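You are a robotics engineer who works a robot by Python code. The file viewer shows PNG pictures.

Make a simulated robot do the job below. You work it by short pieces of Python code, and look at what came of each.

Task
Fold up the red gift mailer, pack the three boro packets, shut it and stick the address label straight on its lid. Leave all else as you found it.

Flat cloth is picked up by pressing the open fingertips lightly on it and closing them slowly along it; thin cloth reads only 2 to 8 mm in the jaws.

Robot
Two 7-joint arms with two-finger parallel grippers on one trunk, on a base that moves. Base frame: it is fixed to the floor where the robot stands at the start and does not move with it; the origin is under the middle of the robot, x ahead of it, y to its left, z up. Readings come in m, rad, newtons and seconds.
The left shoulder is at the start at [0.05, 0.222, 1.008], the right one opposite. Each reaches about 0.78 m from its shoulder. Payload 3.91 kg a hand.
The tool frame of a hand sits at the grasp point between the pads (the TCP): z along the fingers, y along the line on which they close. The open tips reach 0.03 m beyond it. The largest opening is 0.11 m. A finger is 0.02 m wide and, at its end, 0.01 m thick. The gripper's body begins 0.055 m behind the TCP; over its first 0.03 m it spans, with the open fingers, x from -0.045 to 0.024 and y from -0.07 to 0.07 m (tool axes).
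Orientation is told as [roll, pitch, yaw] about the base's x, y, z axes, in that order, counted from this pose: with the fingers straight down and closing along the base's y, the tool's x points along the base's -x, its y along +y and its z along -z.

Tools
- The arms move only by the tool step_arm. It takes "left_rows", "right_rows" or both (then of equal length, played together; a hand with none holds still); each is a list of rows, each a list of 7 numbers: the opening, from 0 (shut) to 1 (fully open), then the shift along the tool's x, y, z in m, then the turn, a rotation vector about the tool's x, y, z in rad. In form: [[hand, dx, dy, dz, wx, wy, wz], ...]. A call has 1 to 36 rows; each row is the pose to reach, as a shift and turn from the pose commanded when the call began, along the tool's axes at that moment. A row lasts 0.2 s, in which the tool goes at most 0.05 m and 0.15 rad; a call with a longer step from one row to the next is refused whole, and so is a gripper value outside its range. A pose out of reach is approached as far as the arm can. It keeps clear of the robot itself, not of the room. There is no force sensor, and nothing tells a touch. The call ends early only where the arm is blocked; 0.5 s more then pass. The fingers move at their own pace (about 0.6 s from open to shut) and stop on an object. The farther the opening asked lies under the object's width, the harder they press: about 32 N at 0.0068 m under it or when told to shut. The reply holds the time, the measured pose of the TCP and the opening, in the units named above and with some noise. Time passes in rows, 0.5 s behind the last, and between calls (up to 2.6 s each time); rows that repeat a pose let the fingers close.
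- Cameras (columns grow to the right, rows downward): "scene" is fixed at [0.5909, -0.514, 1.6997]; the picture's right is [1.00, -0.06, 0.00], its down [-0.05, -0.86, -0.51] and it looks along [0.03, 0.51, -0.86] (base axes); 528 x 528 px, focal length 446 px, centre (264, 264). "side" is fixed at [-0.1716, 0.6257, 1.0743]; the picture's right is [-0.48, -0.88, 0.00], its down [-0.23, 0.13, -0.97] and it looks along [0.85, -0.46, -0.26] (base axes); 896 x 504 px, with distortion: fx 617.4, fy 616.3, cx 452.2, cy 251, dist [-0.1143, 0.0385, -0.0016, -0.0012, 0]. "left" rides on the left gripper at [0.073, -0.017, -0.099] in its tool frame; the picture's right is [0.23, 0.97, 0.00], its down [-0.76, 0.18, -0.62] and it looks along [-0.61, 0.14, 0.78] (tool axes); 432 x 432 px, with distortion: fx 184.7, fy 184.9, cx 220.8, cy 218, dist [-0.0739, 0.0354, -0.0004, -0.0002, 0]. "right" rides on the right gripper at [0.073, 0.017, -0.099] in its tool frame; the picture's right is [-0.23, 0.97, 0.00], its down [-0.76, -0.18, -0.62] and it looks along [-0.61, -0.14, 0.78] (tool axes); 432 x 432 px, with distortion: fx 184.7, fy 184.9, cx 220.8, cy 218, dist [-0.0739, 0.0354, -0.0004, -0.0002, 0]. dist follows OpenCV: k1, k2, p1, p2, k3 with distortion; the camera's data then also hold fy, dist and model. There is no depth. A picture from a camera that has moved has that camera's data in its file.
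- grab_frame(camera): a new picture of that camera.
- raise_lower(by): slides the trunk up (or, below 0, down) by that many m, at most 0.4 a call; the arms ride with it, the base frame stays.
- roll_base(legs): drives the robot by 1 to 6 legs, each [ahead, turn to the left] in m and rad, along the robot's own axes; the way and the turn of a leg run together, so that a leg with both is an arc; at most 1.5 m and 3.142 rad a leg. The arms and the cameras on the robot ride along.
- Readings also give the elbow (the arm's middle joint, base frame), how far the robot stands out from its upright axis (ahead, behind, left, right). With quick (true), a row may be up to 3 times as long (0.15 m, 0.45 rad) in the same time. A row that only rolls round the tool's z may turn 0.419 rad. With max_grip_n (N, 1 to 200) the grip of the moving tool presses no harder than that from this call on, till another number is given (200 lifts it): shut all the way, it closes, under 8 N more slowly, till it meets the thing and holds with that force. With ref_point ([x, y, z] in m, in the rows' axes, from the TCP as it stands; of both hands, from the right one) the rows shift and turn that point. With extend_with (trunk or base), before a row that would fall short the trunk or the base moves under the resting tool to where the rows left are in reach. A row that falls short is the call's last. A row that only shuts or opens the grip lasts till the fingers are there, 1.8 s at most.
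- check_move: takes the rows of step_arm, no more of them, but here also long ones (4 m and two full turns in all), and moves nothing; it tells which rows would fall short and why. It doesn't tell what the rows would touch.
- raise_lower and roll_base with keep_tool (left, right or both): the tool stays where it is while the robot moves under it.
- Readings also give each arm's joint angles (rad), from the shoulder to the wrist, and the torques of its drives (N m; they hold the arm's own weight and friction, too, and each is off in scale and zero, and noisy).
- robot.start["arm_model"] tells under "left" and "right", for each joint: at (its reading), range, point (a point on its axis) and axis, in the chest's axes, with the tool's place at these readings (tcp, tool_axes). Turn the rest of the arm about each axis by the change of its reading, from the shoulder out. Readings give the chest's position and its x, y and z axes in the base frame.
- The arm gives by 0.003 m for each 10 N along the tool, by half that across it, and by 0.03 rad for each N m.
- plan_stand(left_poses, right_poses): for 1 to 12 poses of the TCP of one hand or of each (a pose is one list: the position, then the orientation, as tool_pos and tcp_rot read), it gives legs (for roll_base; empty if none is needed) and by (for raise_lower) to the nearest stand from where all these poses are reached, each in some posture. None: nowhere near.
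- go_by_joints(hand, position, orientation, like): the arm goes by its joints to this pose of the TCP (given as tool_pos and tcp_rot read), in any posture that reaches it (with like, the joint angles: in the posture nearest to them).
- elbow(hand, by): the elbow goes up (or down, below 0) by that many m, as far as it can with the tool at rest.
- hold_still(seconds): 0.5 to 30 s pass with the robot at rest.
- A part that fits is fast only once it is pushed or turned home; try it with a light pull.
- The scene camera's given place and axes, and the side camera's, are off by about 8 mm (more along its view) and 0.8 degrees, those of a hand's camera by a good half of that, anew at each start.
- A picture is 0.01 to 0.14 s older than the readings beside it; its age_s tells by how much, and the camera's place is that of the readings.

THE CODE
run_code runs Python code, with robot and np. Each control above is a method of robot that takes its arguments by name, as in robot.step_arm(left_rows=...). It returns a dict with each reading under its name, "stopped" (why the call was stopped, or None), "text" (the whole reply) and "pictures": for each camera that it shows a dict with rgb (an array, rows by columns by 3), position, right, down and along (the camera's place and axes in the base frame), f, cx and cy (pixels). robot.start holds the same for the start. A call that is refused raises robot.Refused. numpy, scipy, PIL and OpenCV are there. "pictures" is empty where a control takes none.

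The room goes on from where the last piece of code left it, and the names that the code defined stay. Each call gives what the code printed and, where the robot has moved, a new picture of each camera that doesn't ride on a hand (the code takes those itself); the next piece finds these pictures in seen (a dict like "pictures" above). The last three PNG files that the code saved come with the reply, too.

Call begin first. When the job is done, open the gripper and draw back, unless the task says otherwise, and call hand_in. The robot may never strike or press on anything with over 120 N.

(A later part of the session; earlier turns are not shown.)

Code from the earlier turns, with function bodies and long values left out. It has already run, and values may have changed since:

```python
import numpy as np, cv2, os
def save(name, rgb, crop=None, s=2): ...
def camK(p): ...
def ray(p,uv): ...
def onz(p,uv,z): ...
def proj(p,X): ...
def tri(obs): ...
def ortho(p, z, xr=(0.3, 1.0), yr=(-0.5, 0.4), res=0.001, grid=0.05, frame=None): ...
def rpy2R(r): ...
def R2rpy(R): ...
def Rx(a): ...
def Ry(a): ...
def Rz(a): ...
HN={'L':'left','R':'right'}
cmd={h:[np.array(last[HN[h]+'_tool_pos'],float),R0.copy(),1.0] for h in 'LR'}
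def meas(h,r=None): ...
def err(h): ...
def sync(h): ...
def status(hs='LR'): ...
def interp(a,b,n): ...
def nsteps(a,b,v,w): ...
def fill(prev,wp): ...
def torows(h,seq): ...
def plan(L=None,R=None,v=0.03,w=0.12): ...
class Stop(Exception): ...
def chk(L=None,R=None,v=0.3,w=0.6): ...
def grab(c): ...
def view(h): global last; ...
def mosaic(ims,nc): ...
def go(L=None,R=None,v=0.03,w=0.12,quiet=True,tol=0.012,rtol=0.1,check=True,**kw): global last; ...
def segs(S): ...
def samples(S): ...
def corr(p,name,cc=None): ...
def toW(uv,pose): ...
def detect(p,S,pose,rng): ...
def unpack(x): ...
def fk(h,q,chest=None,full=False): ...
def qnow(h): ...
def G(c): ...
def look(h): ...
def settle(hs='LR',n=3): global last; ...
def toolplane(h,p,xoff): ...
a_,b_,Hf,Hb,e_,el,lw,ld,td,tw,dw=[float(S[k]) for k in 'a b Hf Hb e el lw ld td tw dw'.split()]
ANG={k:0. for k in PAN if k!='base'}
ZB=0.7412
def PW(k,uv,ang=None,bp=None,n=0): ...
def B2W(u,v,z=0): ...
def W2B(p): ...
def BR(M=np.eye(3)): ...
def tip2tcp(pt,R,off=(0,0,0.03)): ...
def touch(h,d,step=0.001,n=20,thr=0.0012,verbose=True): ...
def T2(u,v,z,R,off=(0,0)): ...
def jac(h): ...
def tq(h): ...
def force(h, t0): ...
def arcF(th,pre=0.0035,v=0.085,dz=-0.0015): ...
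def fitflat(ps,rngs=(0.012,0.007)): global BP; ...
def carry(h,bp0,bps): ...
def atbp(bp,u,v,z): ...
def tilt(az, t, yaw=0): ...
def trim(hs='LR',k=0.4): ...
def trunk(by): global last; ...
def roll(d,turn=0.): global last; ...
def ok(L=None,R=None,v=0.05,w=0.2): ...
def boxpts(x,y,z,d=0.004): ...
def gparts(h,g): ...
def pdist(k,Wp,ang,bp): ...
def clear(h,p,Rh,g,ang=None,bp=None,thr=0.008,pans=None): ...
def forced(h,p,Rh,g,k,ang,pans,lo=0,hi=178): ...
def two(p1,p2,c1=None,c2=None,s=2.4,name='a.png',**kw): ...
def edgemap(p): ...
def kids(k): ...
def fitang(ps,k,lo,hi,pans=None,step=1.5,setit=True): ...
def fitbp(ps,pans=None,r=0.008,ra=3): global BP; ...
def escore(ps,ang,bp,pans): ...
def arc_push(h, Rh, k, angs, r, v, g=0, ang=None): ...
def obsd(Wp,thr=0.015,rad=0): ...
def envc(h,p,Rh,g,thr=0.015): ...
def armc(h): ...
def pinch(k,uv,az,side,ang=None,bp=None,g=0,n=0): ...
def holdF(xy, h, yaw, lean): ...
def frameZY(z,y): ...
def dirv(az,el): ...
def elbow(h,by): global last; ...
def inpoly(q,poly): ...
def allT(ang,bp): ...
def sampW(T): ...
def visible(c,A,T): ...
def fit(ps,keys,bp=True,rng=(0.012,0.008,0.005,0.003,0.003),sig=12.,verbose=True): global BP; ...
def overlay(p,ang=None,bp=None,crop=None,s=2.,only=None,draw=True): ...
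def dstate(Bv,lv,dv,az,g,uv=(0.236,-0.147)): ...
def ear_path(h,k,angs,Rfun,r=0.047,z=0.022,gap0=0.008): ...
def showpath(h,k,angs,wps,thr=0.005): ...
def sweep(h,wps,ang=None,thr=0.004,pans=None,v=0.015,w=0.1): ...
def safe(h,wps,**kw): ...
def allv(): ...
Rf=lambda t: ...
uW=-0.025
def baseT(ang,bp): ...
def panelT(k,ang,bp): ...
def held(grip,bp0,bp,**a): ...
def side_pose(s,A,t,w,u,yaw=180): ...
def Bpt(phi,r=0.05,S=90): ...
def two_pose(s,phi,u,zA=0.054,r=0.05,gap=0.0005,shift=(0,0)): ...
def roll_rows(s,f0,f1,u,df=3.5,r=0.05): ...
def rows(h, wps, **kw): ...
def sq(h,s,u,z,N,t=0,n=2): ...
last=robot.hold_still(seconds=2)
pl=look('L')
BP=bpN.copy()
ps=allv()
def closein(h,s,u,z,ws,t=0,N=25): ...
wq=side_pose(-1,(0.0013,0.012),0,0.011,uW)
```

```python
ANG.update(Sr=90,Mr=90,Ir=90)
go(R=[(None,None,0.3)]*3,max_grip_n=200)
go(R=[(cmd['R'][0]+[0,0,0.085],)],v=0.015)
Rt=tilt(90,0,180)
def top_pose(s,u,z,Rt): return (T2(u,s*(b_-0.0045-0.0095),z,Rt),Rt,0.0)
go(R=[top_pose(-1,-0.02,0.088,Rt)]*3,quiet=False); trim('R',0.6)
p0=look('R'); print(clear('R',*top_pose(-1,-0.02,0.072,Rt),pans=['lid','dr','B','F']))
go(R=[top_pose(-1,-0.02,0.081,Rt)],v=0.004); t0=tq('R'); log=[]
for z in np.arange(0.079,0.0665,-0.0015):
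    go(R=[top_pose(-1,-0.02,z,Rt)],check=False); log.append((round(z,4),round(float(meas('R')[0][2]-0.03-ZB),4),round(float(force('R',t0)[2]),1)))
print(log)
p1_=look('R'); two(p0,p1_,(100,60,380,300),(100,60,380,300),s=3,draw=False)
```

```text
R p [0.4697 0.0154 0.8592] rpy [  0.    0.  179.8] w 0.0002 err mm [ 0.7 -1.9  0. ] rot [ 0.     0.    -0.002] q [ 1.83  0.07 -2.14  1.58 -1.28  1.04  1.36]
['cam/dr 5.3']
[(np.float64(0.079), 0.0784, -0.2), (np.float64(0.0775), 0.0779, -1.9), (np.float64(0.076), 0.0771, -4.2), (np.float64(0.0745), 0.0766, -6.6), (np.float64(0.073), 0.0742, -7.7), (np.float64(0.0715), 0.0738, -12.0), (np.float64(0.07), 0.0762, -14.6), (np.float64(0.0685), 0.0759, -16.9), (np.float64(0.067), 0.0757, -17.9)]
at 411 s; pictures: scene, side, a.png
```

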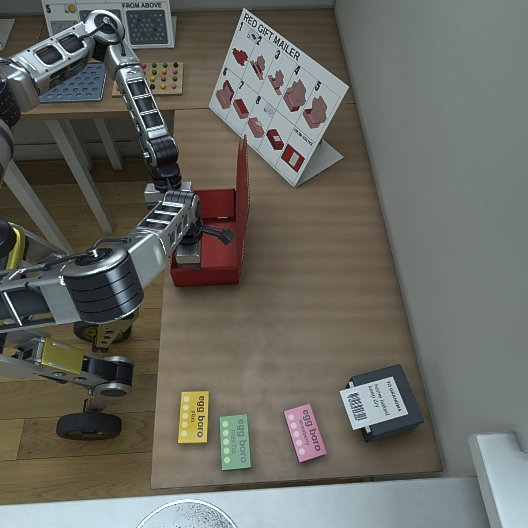

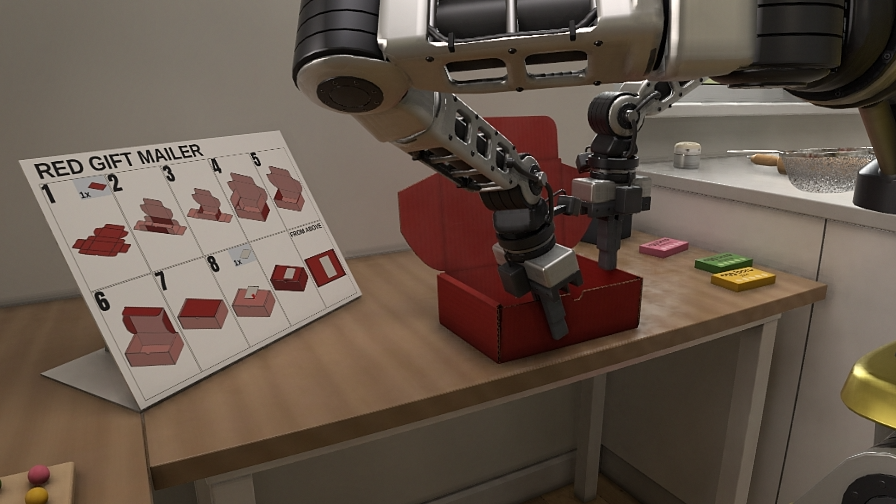

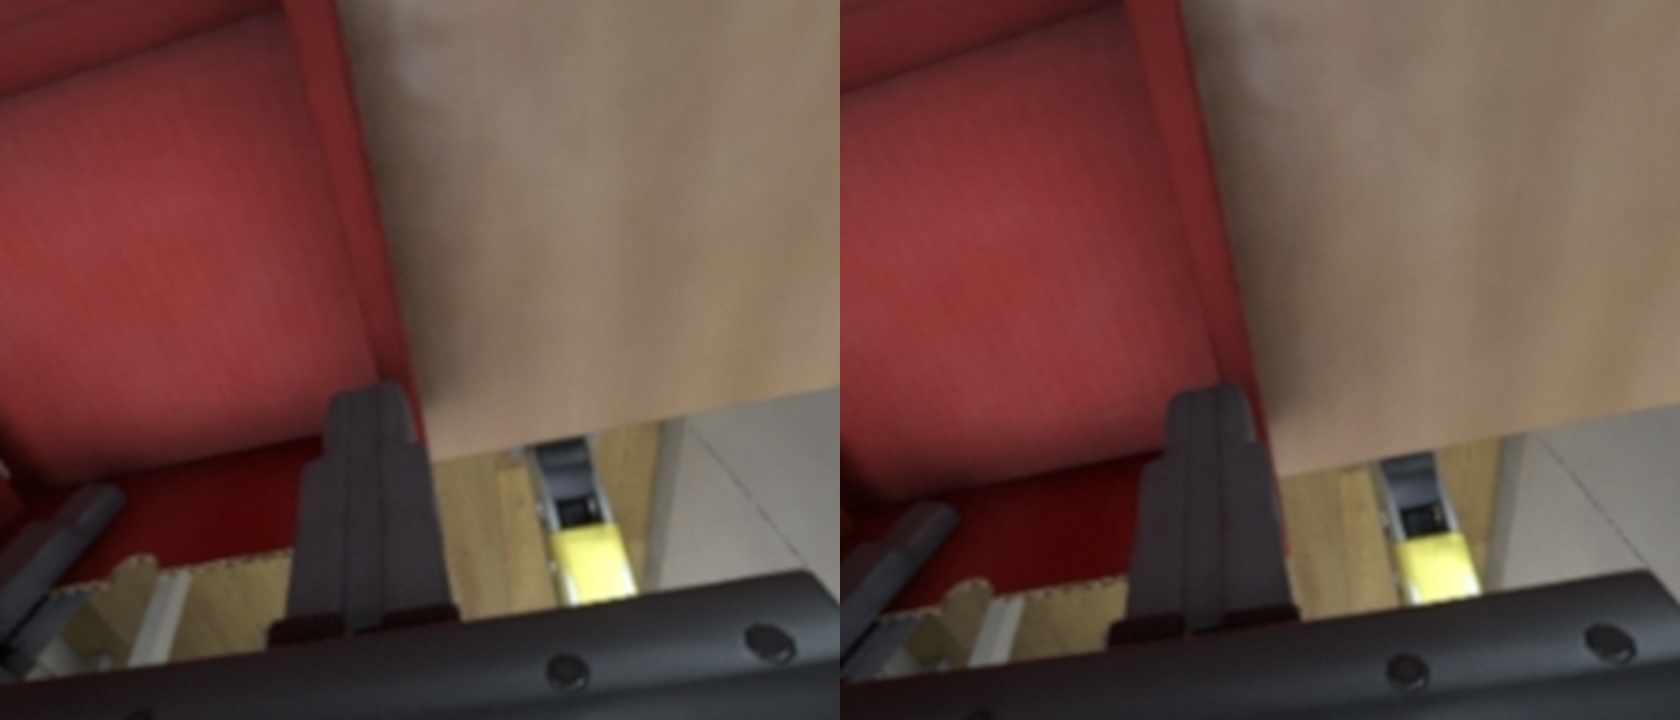

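```python
def probe(h,s,u,zs,Rt,ref=True):
    global t0
    log=[]
    if ref: t0=tq(h)
    for z in zs:
        go(**{h:[top_pose(s,u,z,Rt)]},check=False); log.append((round(float(z),4),round(float(meas(h)[0][2]-0.03-ZB),4),round(float(force(h,t0)[2]),1)))
    print(log)
probe('R',-1,-0.02,[0.0655,0.064,0.0625],Rt,False)
probe('R',-1,-0.02,[0.066,0.070,0.074,0.078,0.084],Rt,False)
probe('R',-1,-0.02,[0.081,0.079,0.078,0.077,0.076,0.075,0.074,0.073],Rt)
go(R=[top_pose(-1,-0.02,0.11,Rt)],v=0.01)
```

```text
[(0.0655, 0.0744, -20.8), (0.064, 0.0741, -22.8), (0.0625, 0.0737, -21.9)]
[(0.066, 0.0734, -17.4), (0.07, 0.0749, -9.2), (0.074, 0.0744, -3.1), (0.078, 0.0783, 1.9), (0.084, 0.0848, 1.5)]
[(0.081, 0.0821, -1.8), (0.079, 0.0788, -2.5), (0.078, 0.0779, -1.3), (0.077, 0.0767, -3.3), (0.076, 0.0766, -4.2), (0.075, 0.0762, -5.9), (0.074, 0.0757, -7.9), (0.073, 0.0758, -6.0)]
at 419 s; pictures: scene, side
```

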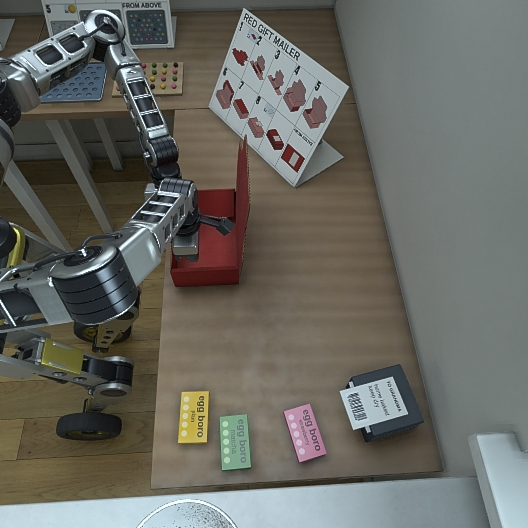

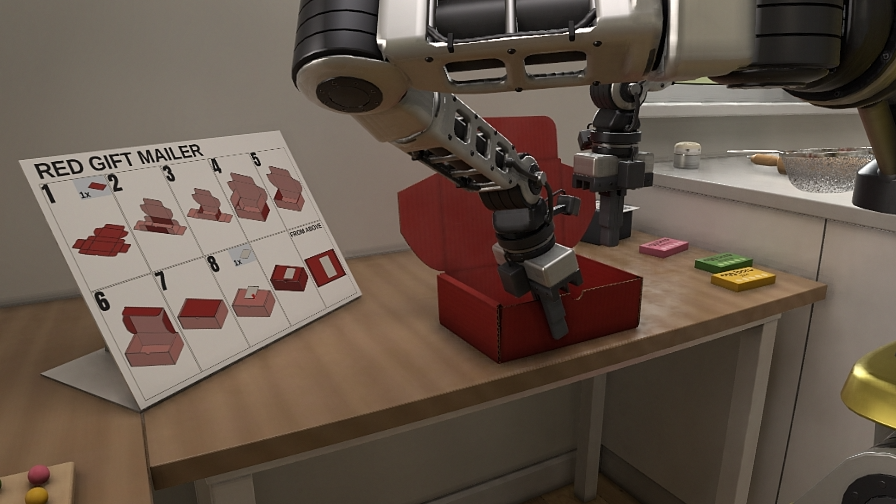

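```python
go(R=[(B2W(-0.03,-0.20,0.17),)])
go(L=[(None,None,0.3)]*2)
go(L=[(cmd['L'][0]-cmd['L'][1][:,2]*0.08,)],v=0.015)
ANG.update(Sl=89,Ml=72,Il=77)
Rv=tilt(-90,35,90)
safe('L',[(B2W(-0.01,0.03,0.13),Rv,0.0),(B2W(-0.005,-0.015,0.055),)])
pl=look('L'); ps=[G('scene'),G('side'),pl]; fit(ps,['F','B','lid','Sr','Il'])
save('a.png',overlay(pl,crop=(70,0,370,200),s=4.5,draw=False),None,1)
```

```text
SWEEP 12 [(11, ['body/F 0.5'])] ... (11, ['body/F 0.5'])
Traceback (most recent call last):
  File "code89", line 7, in <module>
    safe('L',[(B2W(-0.01,0.03,0.13),Rv,0.0),(B2W(-0.005,-0.015,0.055),)])
    ~~~~^^^^^^^^^^^^^^^^^^^^^^^^^^^^^^^^^^^^^^^^^^^^^^^^^^^^^^^^^^^^^^^^^
  File "code51", line 11, in safe
    if not sweep(h,wps,pans=pans,thr=thr): raise Stop('sweep')
                                           ^^^^^^^^^^^^^^^^^^^
Stop: sweep
at 423 s; pictures: scene, side
```

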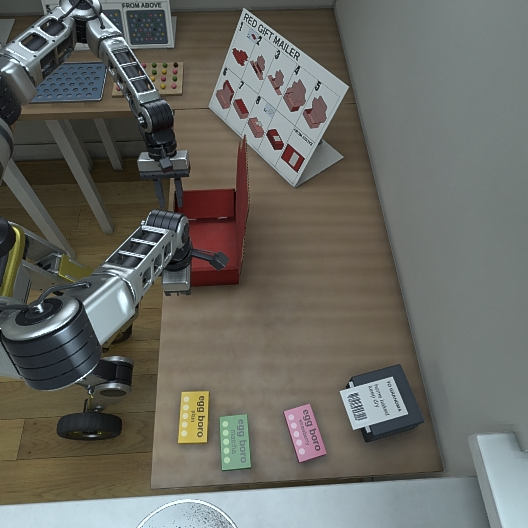

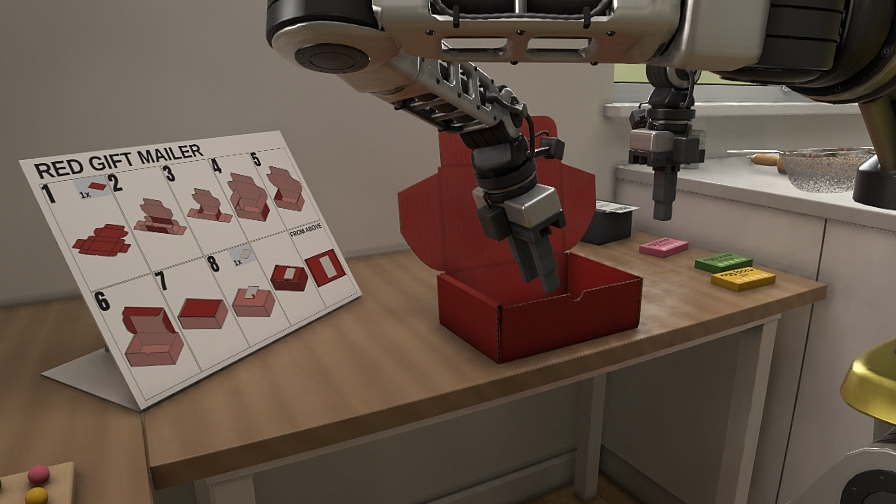

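```python
safe('L',[(B2W(-0.01,0.03,0.13),Rv,0.0),(B2W(-0.003,-0.010,0.062),)])
pl=look('L'); ps=[G('scene'),G('side'),pl]; fit(ps,['F','B','lid','Sr','Il'])
save('a.png',overlay(pl,crop=(70,0,370,200),s=4.5,draw=False),None,1)
```

```text
BP [0.488  0.1235 0.1401] {'F': 90.6, 'B': 88.1, 'lid': -6.1, 'Sr': 90.3, 'Il': 66.8} n 728 med 0.41
at 424 s; pictures: scene, side, a.png
```

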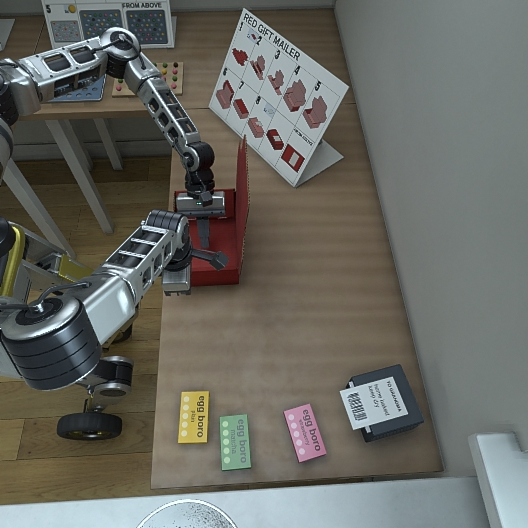

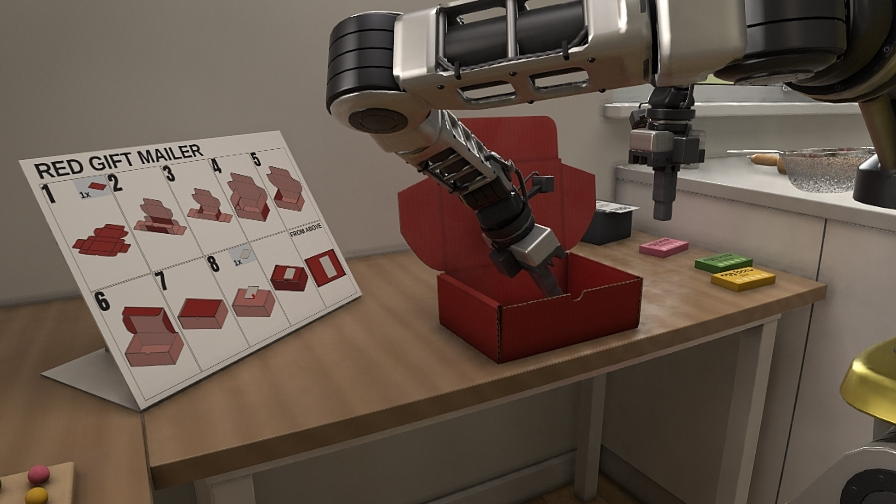

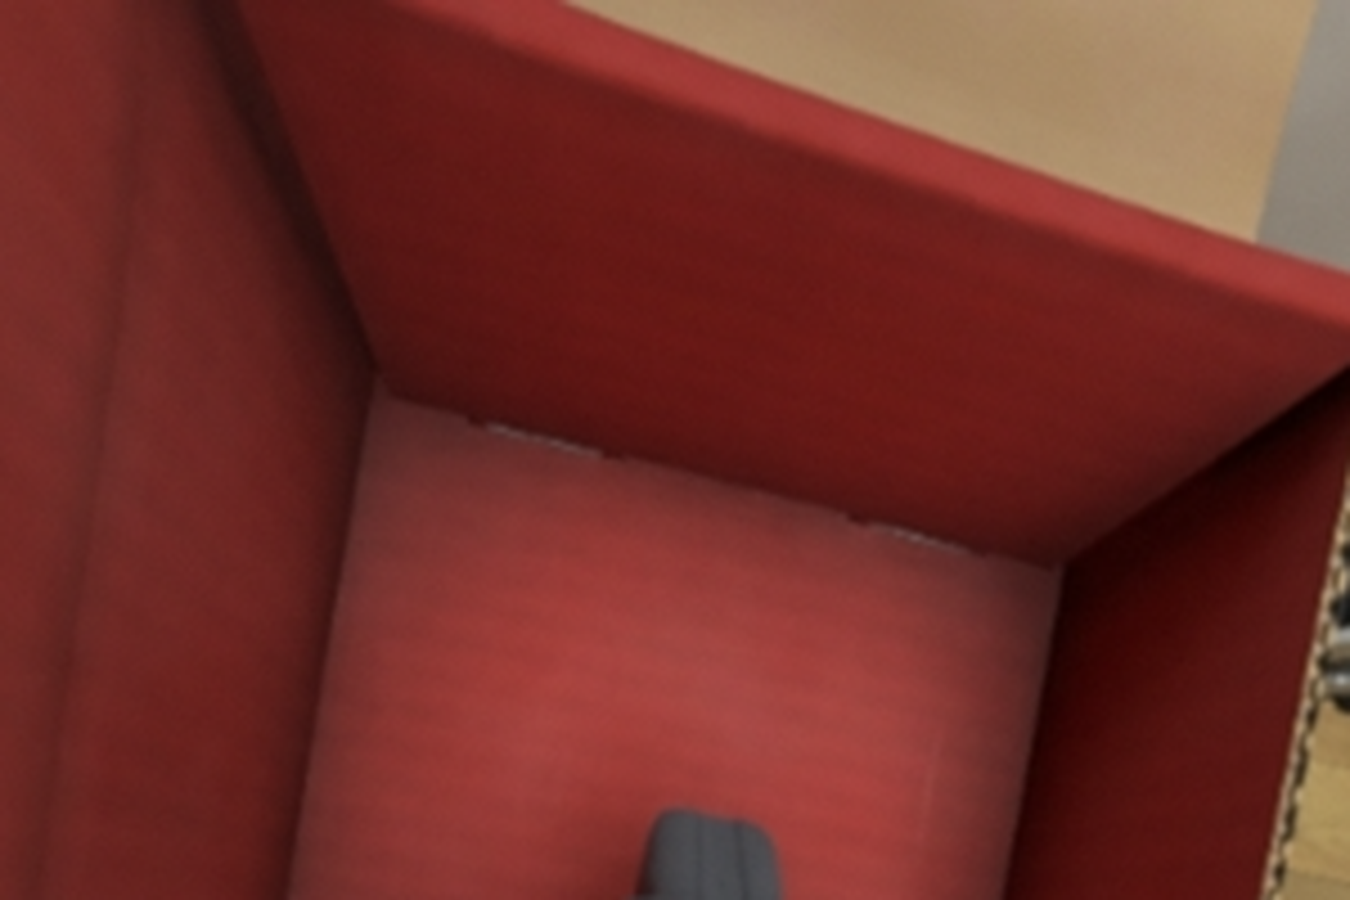

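```python
safe('L',[(B2W(-0.01,0.04,0.14),),(B2W(-0.04,0.20,0.16),)])
def campose(h,target,Rh,dist,ang=12):
    # hand pose that puts the camera dist from target, seen ang degrees from the tool's z toward the fingers
    off=np.array([0.073,-0.017 if h=='L' else 0.017,-0.099]); d=np.array([-np.sin(np.radians(ang)),0,np.cos(np.radians(ang))])
    return (np.array(target)-Rh@(off+d*dist),Rh,0.0)
tg=B2W(-0.0735,-0.1155,0.074)
for t,yw in ((50,-90),(45,-100),(40,-90)):
    w_=campose('R',tg,tilt(0,t,yw),0.06); pre=[(w_[0]+[0,-0.02,0.06],w_[1],0.0)]
    print(t,W2B(w_[0]),clear('R',*w_,thr=0.012),ok(R=pre+[w_]))
```

```text
50 [-0.0535 -0.176   0.0351] ['f-/table 9.3'] (True, 'every row is in reach')
45 [-0.0643 -0.1722  0.0262] ['f+/table 5.0', 'f-/table -2.0'] (True, 'every row is in reach')
40 [-0.0606 -0.176   0.0322] ['f+/table 10.4', 'f-/table 4.0'] (True, 'every row is in reach')
at 427 s; pictures: scene, side
```

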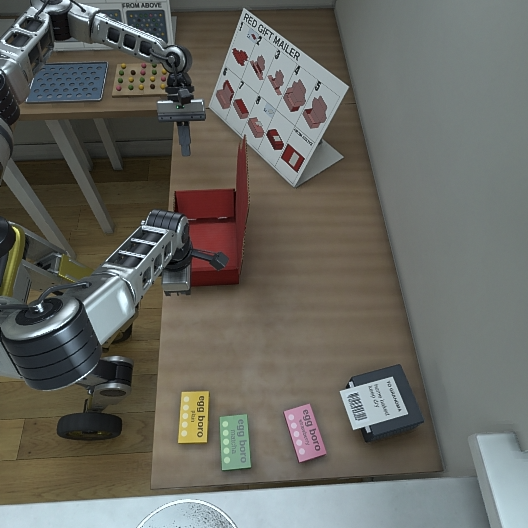

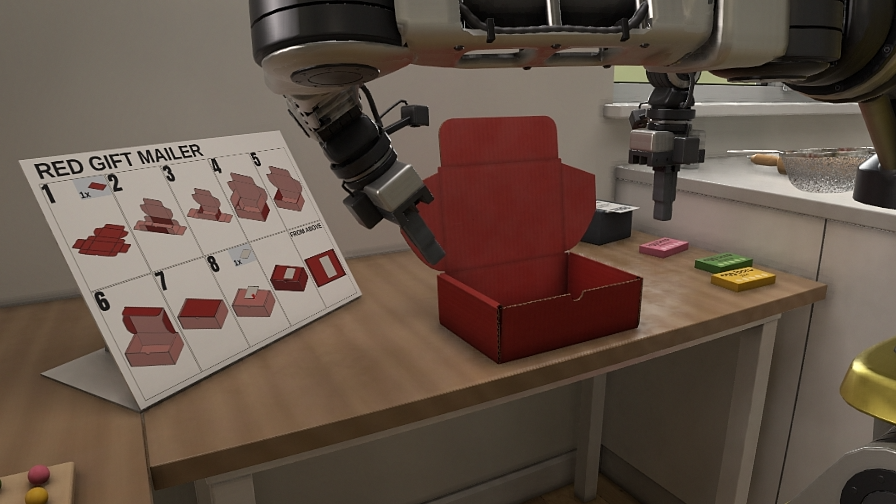

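```python
w_=campose('R',tg,tilt(0,52,-90),0.06); pre=[(B2W(-0.05,-0.2,0.16),tilt(0,25,-130),0.0),(w_[0]+[0,-0.01,0.06],w_[1],0.0)]
safe('R',pre+[w_],quiet=False); print(armc('R'))
pr=look('R')
def endview(p,s,res=0.00006):
    F=(Rz(BP[2])@np.array([[0,0,1],[0,1,0],[1,0,0.]]),B2W(0,0,0))
    return ortho(p,-0.0735,xr=(0.055,0.087),yr=tuple(sorted((s*0.098,s*0.134))),res=res,grid=0.005,frame=F)
save('a.png',mosaic([overlay(pr,crop=(60,0,400,260),s=2.2,draw=False),endview(pr,-1)],2),None,1)
```

```text
R p [ 0.4371 -0.053   0.7772] rpy [ 51.9  -0.1 -89.9] w 0.0002 err mm [ 0.9 -0.4  0.2] rot [-0.002  0.003 -0.001] q [ 1.62 -0.07 -2.56  2.06 -2.72  1.47  1.09]
('elbow', array([ 0.405, -0.191,  1.12 ]), [])
at 431 s; pictures: scene, side, a.png
```

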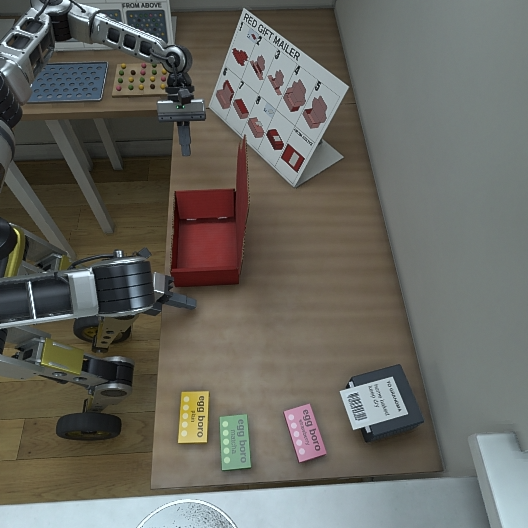

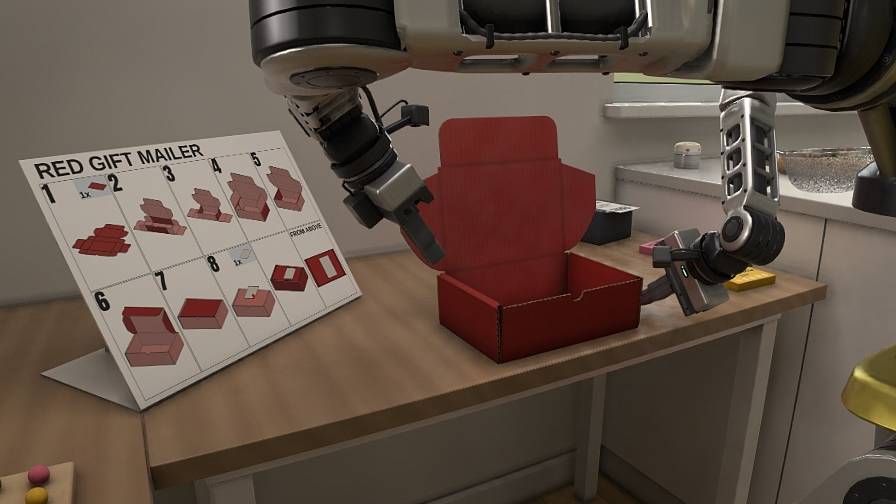

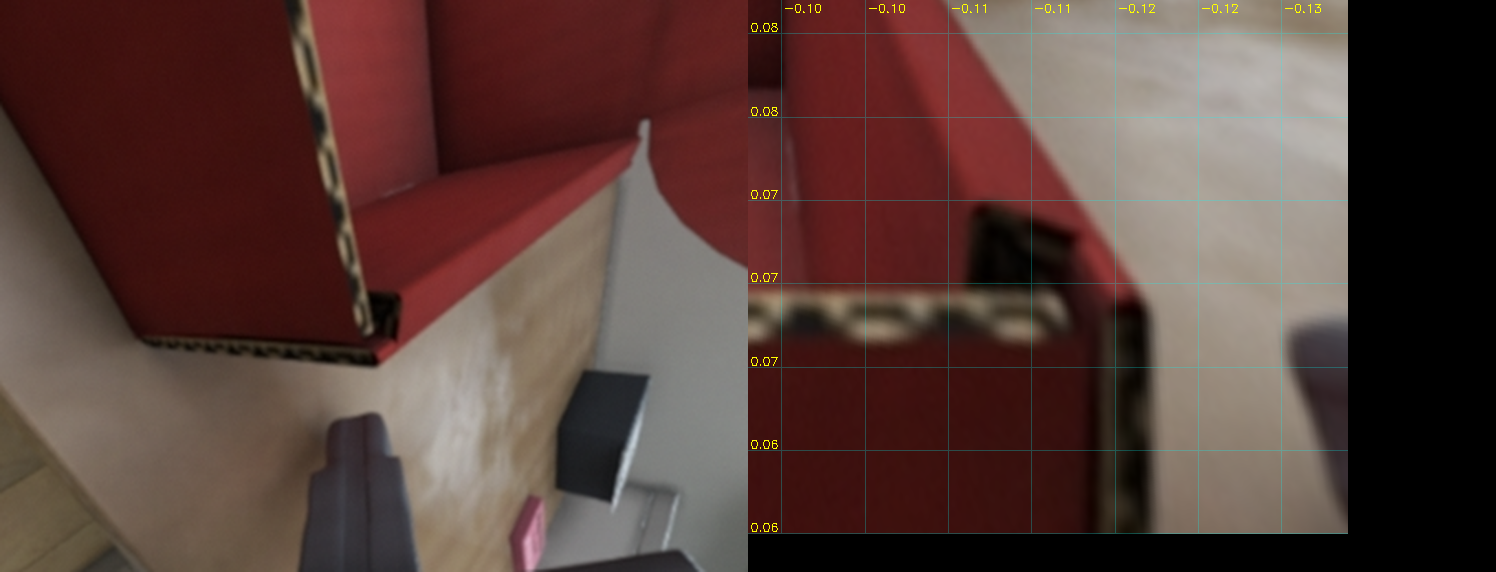

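```python
viewR=w_
safe('R',[(w_[0]+[0,-0.01,0.07],),(B2W(-0.02,-0.17,0.15),tilt(90,20,-60))])
Rt=tilt(90,18,0)
def corner_pose(s,u,v,z,Rt):
    f=np.concatenate([gparts('R',0)['f+'],gparts('R',0)['f-']]); f=f[f[:,2]>0.029]@Rt.T
    lo=f[f[:,2]<f[:,2].min()+0.0003].mean(0)
    return (B2W(u,s*v,z)-lo,Rt,0.0)
safe('R',[corner_pose(-1,0.0,0.1135,0.10,Rt),corner_pose(-1,0.0,0.1135,0.085,Rt)],quiet=False); trim('R',0.6)
safe('L',[(B2W(-0.01,0.06,0.13),Rv,0.0),(B2W(-0.003,0.02,0.064),)])
q0=look('L')
t0=tq('R'); go(R=[corner_pose(-1,0.0,0.1135,0.064,Rt)],v=0.003,quiet=False,tol=0.02); print(force('R',t0).round(1))
q1=look('L')
last=robot.hold_still(seconds=20); status('R')
go(R=[corner_pose(-1,0.0,0.1135,0.09,Rt)],v=0.003)
q2=look('L')
c=proj(q0,[B2W(0,-0.111,0)])[0]; cr=(int(c[0]-80),int(c[1]-30),int(c[0]+80),int(c[1]+30))
save('a.png',mosaic([overlay(q,crop=cr,s=6,draw=False) for q in (q0,q1,q2)],1),None,1)
```

```text
R p [0.4882 0.011  0.8564] rpy [18.   0.3  0.3] w 0.0002 err mm [-0.   0.7 -1.4] rot [-0.     0.006  0.004] q [ 1.68  0.31 -2.01  1.63 -1.36  0.87 -1.93]
R p [0.4859 0.0115 0.8464] rpy [18.3  0.1  0.3] w 0.0002 err mm [-2.3  1.2  9.6] rot [0.006 0.001 0.004] q [ 1.65  0.31 -2.02  1.62 -1.39  0.84 -1.93]
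[  5.5   3.9 -21.8]
R p [0.4863 0.0117 0.8462] rpy [18.3  0.   0.3] w 0.0002 err mm [-1.9  1.4  9.4] rot [0.006 0.    0.004] q [ 1.65  0.3  -2.02  1.62 -1.39  0.84 -1.93]
at 462 s; pictures: scene, side, a.png
```

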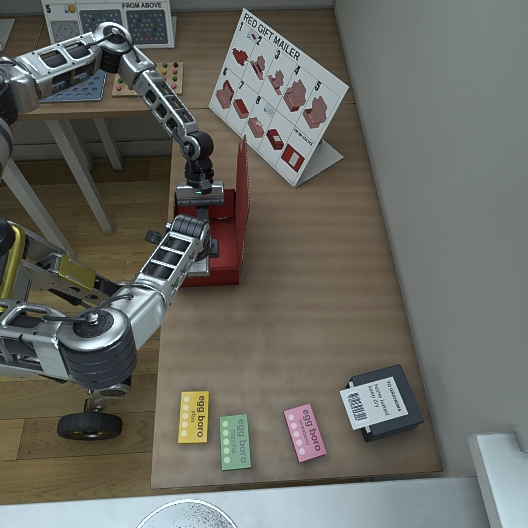

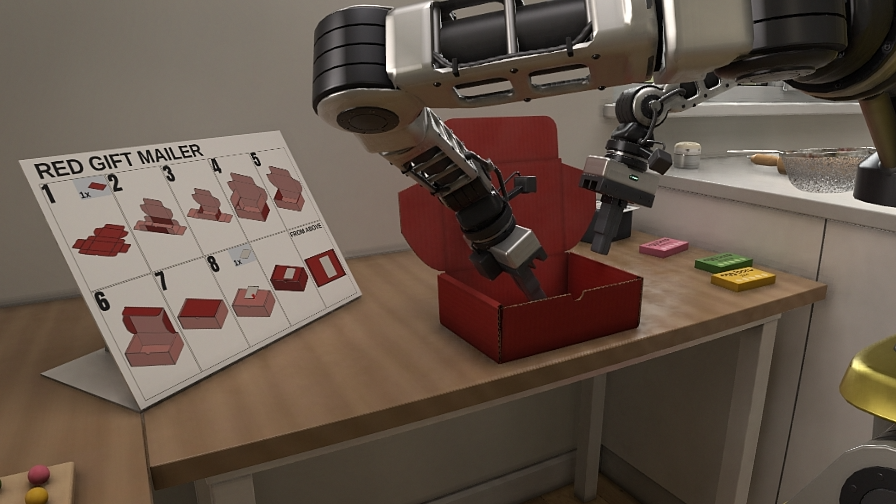

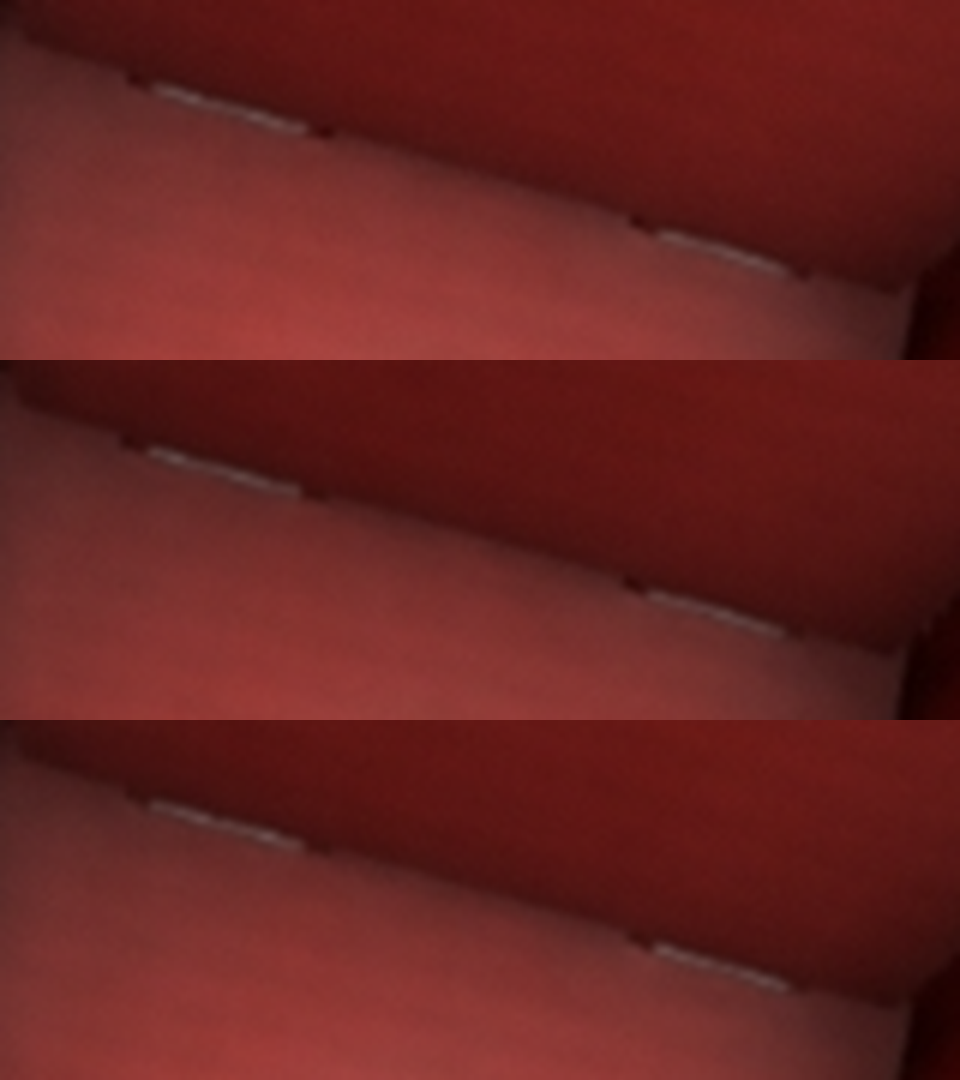

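```python
safe('L',[(B2W(-0.01,0.06,0.13),),(B2W(-0.03,0.16,0.15),)])
def sp(s,z,w,u=0.0,t=0,g=None):
    p,Rh,_=side_pose(s,(0.00125+(w-0.009)/2,z),t,w,u,yaw=0); return (p,Rh,w/0.11 if g is None else g)
safe('R',[sp(-1,0.10,0.03)]); trim('R')
safe('R',[sp(-1,0.026,0.03)],v=0.012,quiet=False); trim('R',0.6)
go(R=[sp(-1,0.026,0.009,g=0)]*3,max_grip_n=14,quiet=False); t0=tq('R')
for z in (0.022,0.018,0.014,0.010,0.007):
    go(R=[sp(-1,z,0.009,g=0)],v=0.002,check=False,tol=0.02); print(z,round(meas('R')[0][2]-0.03-ZB,4),last['right_width'],force('R',t0).round(1))
```

```text
R p [0.4877 0.0077 0.7974] rpy [-0.1  0.   0.1] w 0.0301 err mm [-0.5 -0.2  0.2] rot [-0.001 -0.    -0.001] q [ 1.62  0.07 -2.15  1.43 -1.42  1.02 -1.84]
R p [0.4875 0.0077 0.7979] rpy [ 0.3 -0.   0.1] w 0.011 err mm [-0.7 -0.2  0.7] rot [ 0.006  0.    -0.   ] q [ 1.62  0.07 -2.15  1.44 -1.42  1.01 -1.84]
0.022 0.0261 0.0088 [  1.6   4.9 -10.4]
0.018 0.0261 0.0088 [  4.4   3.8 -18.1]
0.014 0.0258 0.0088 [  6.8   6.6 -27.2]
0.01 0.023 0.0092 [  3.7   4.5 -27. ]
0.007 0.0229 0.0092 [  6.3   7.7 -33.8]
at 472 s; pictures: scene, side
```

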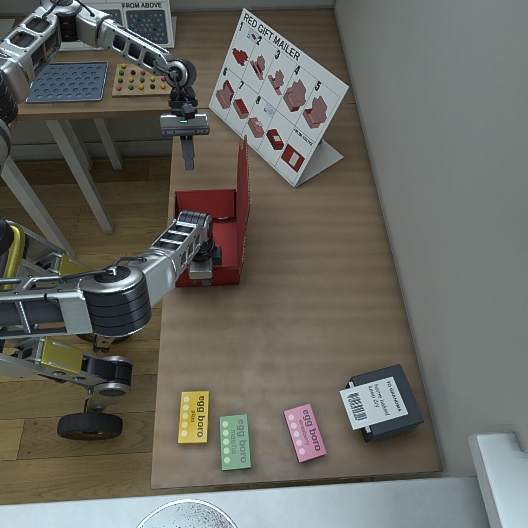

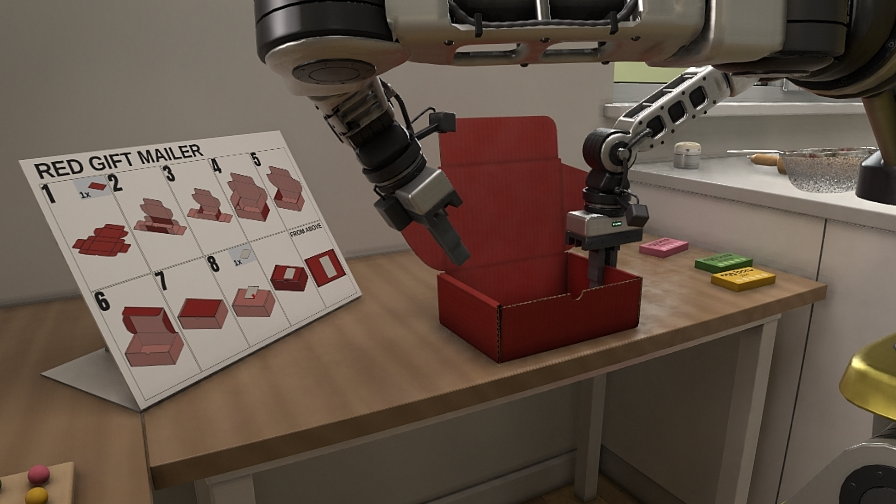

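```python
go(R=[sp(-1,0.017,0.009,g=0)],v=0.003,check=False,tol=0.02); print(last['right_width'],force('R',t0).round(1))
go(R=[(None,None,0.3)]*3,max_grip_n=200,tol=0.02)
go(R=[sp(-1,0.10,0.033),(B2W(-0.02,-0.19,0.16),)],v=0.015)
pl=look('L'); fit([G('scene'),G('side'),pl],['F','B','lid'])
safe('L',[(B2W(-0.01,0.06,0.13),Rv,0.0),(B2W(-0.003,0.02,0.064),)])
q3=look('L'); c=proj(q3,[B2W(0,-0.111,0)])[0]; cr3=(int(c[0]-80),int(c[1]-30),int(c[0]+80),int(c[1]+30))
save('a.png',mosaic([overlay(q2,crop=cr,s=6,draw=False),overlay(q3,crop=cr3,s=6,draw=False)],1),None,1)
```

```text
0.0092 [ 0.1 -0.1 -2.5]
BP [ 0.4889  0.1242 -0.1359] {'F': 91.6, 'B': 87.6, 'lid': -5.5} n 779 med 0.46
at 479 s; pictures: scene, side, a.png
```

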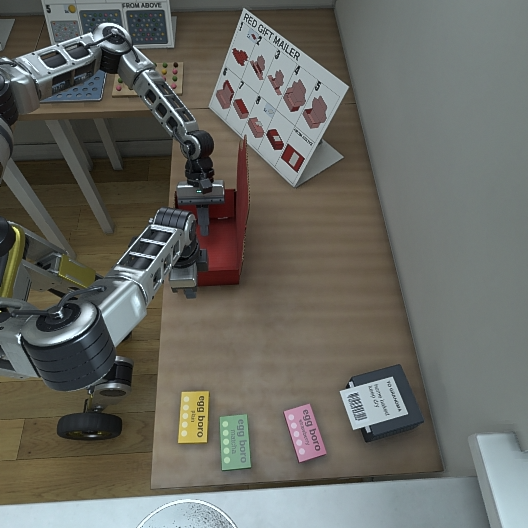

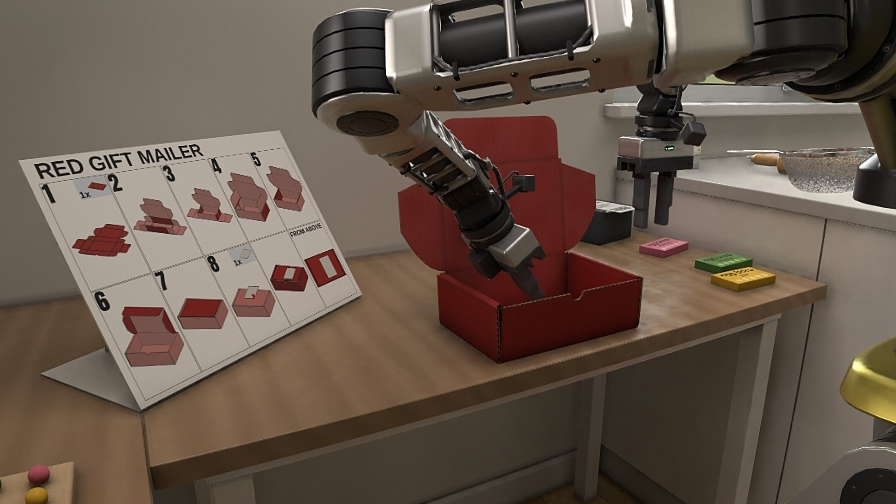

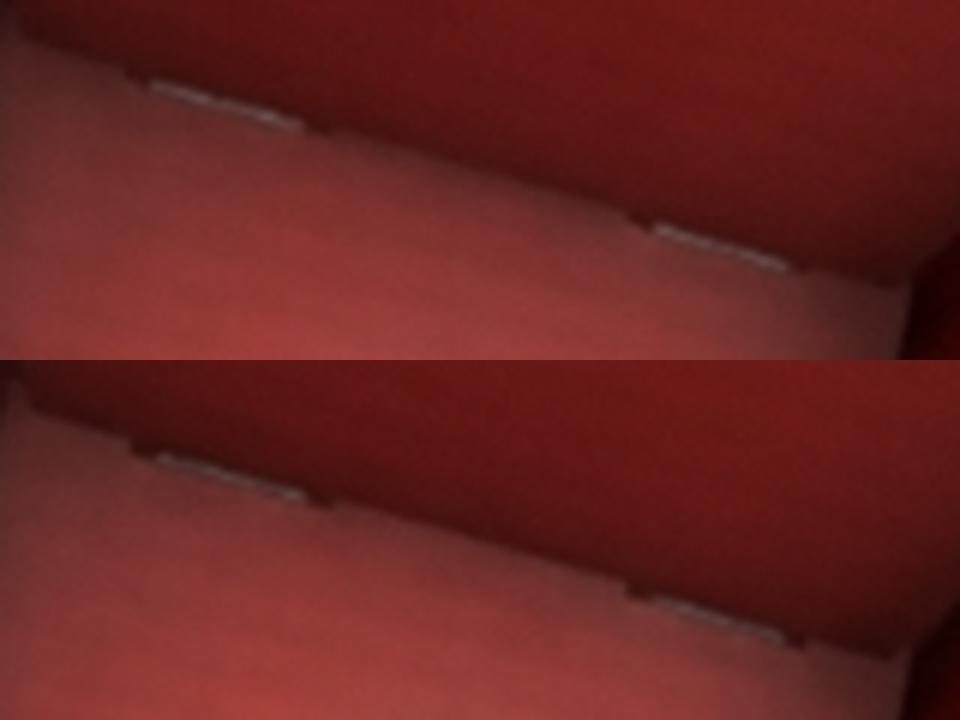

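```python
safe('L',[(B2W(-0.01,0.06,0.13),),(B2W(-0.03,0.18,0.15),)])
tg=B2W(-0.0735,-0.1155,0.074); w_=campose('R',tg,tilt(0,52,-90),0.06)
safe('R',[(B2W(-0.05,-0.2,0.16),tilt(0,25,-60),0.0),(w_[0]+[0,-0.01,0.06],w_[1],0.0),w_])
pr=look('R')
save('a.png',mosaic([overlay(pr,crop=(60,0,400,260),s=2.2,draw=False),endview(pr,-1)],2),None,1)
```

```text
at 485 s; pictures: scene, side, a.png
```

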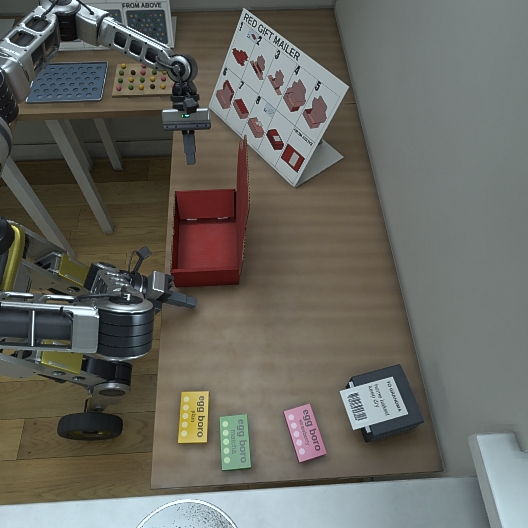

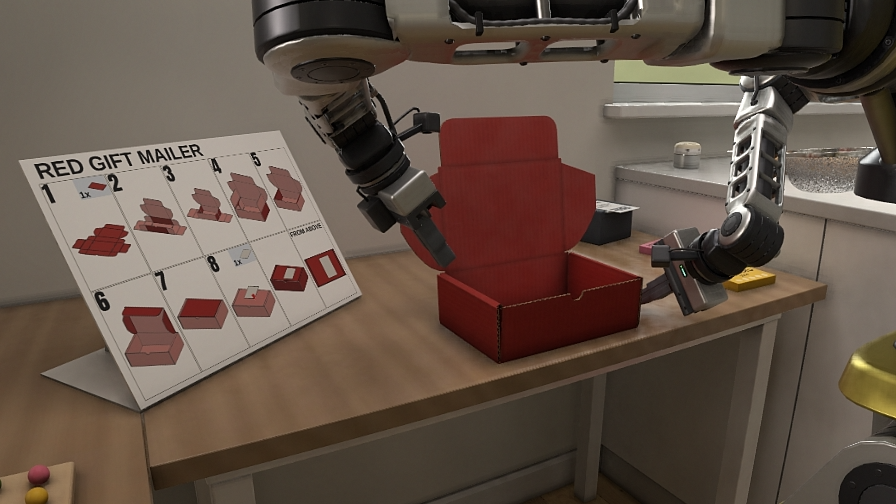

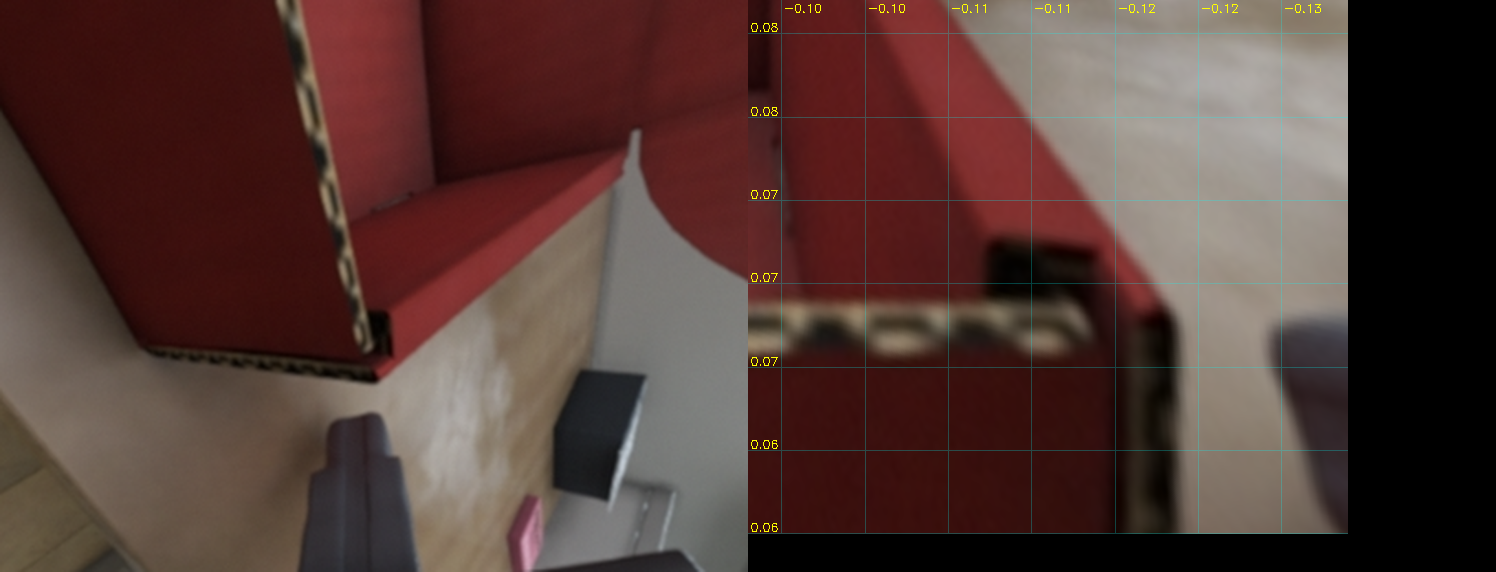

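```python
ANG.update(F=90.5,B=88,lid=-5.5,Mr=87,Ir=93)
safe('R',[(w_[0]+[0,-0.01,0.08],),(B2W(-0.06,-0.14,0.15),tilt(90,22,-90),0.3)])
ps=allv(); fit(ps,['F','B','lid','Il','Sl'])
ANG['F']=min(ANG['F'],90.0)
wP=pinch('F',(-a_-0.05,-0.045),22,1,g=0.3)
if wP[1][1,0]<0: wP=pinch('F',(-a_-0.05,-0.045),22,-1,g=0.3)
safe('R',[(wP[0]-wP[1][:,2]*0.075,wP[1],0.3)],quiet=False); trim('R'); go(R=[wP],v=0.012); go(R=[(None,None,0.0),(None,None,0.0)],quiet=False)
def lp(s,vo,z,w,t=0,u=0.0,g=None):
    p,Rh,_=side_pose(s,(vo,z),t,w,u,yaw=0); return (p,Rh,w/0.11 if g is None else g)
safe('L',[(B2W(-0.02,0.14,0.15),BR(Rz(40))),lp(1,0.008,0.10,0.05)],quiet=False); trim('L')
safe('L',[lp(1,0.007,0.05,0.05)],v=0.012,quiet=False,thr=0.002)
go(L=[lp(1,0.0025,0.036,0.045),lp(1,0.002,0.028,0.041)],v=0.005,max_grip_n=25)
rows('L',[lp(1,0.0018,0.023,0.037),lp(1,0.0018,0.019,0.033),lp(1,0.0018,0.017,0.033)],quiet=False)
for w in (0.029,0.025,0.021,0.017):
    go(L=[lp(1,0.0012,0.017,w)],v=0.05,check=False); print(w,last['left_width'],(err('L')[0]*1000).round(1))
```

```text
BP [0.4881 0.123  0.0741] {'F': 91.1, 'B': 87.8, 'lid': -5.6, 'Il': 73.1, 'Sl': 87.1} n 997 med 0.4
R p [0.4121 0.0497 0.8614] rpy [  0.2  21.9 -89.8] w 0.0331 err mm [ 0.6 -0.1  0.7] rot [-0.002 -0.004  0.001] q [ 1.7   0.26 -2.04  1.88 -1.59  0.74  0.04]
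R p [0.4112 0.0775 0.7925] rpy [  0.2  22.1 -89.9] w 0.0028 err mm [-0.3 -0.4  1.3] rot [ 0.001 -0.003 -0.001] q [ 1.54  0.13 -2.1   1.71 -1.72  0.66  0.07]
L p [0.4882 0.2255 0.8707] rpy [-0.1 -0.1  0.2] w 0.0496 err mm [ 0.2  0.7 -0.5] rot [-0.001 -0.001  0.003] q [ 1.59  0.88 -1.84  1.83 -1.63  1.31 -2.19]
L p [0.4883 0.2233 0.8213] rpy [0.  0.1 0.4] w 0.0496 err mm [ 0.3 -0.5  0.1] rot [-0.     0.002  0.006] q [ 1.48  0.84 -1.88  1.77 -1.71  1.22 -2.18]
L p [0.4879 0.2274 0.7873] rpy [ 0.2 -0.1 -0.1] w 0.0331 err mm [-0.1  0.3 -0.9] rot [ 0.003 -0.001 -0.002] q [ 1.42  0.82 -1.9   1.72 -1.75  1.16 -2.2 ]
0.029 0.0272 [-0.8  0.9  0.5]
0.025 0.0246 [-0.1 -1.   0.1]
0.021 0.0196 [-0.3  0.8 -0.3]
0.017 0.0181 [ 0.8 -1.3  0.5]
at 502 s; pictures: scene, side
```

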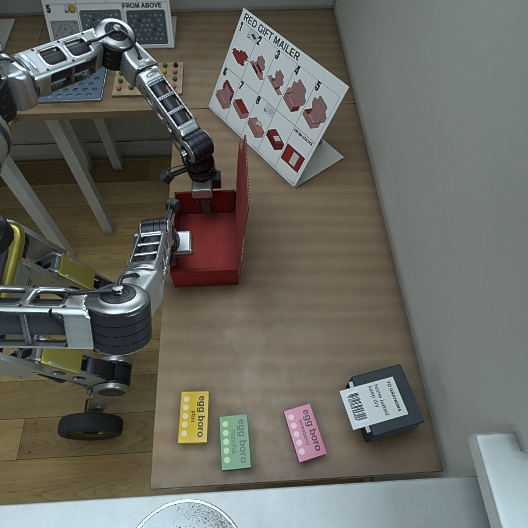

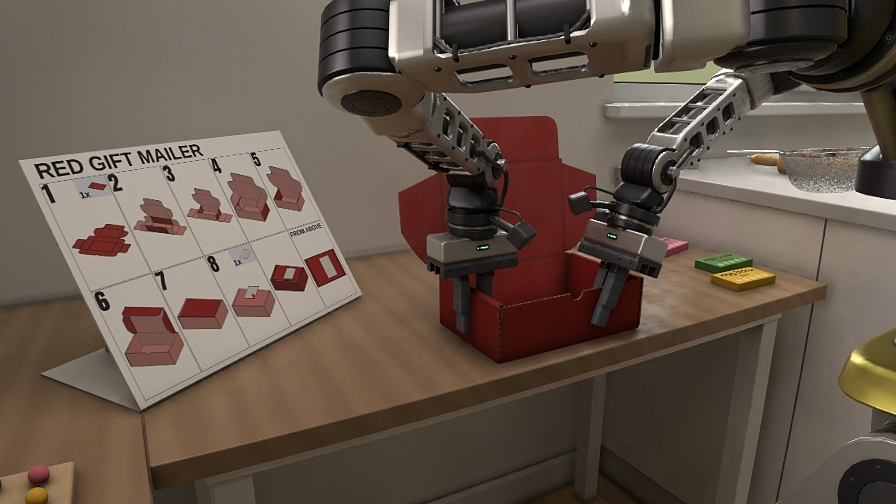

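```python
import inspect
status()
print(BP,ANG)
```

```text
L p [0.4888 0.2332 0.7887] rpy [-0.3  0.1 -0.1] w 0.0181 err mm [ 0.8 -1.3  0.5] rot [-0.005  0.002 -0.002] q [ 1.42  0.84 -1.9   1.71 -1.74  1.15 -2.22]
R p [0.4111 0.0776 0.7925] rpy [  0.2  22.1 -89.9] w 0.0028 err mm [-0.4 -0.3  1.3] rot [ 0.001 -0.003 -0.001] q [ 1.53  0.12 -2.1   1.7  -1.73  0.66  0.08]
[0.4881 0.123  0.0741] {'F': 90.0, 'B': 87.80149600231415, 'lid': -5.586951114533822, 'T': 0, 'eFl': 90.3212418941621, 'eBl': 87.8853766823604, 'dl': 0, 'Sl': 87.05586090363862, 'Ml': 72, 'Il': 73.08131432964468, 'eFr': 88.69698339178656, 'eBr': 86.8331296706587, 'dr': 4, 'Sr': 90.26853015031936, 'Mr': 87, 'Ir': 93, 'h': 0, 'pitch': 0, 'roll': 0}
at 502 s; pictures: none, as the robot has not moved
```

```python
for it in range(2):
    w=last['left_width']
    go(L=[lp(1,0.0005,0.017,max(w-0.004,0.009),0,g=0)],v=0.006,max_grip_n=25,tol=0.02)
    status('L')
```

```text
L p [0.4878 0.2377 0.7894] rpy [-0.2  0.1  0.1] w 0.0091 err mm [-0.2  2.5  1.2] rot [-0.003  0.002 -0.   ] q [ 1.42  0.85 -1.9   1.71 -1.74  1.15 -2.23]
L p [0.4878 0.238  0.7893] rpy [-0.1  0.2  0. ] w 0.0088 err mm [-0.2  0.2  1.1] rot [-0.001  0.003 -0.001] q [ 1.42  0.85 -1.9   1.71 -1.74  1.15 -2.22]
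at 503 s; pictures: scene, side
```

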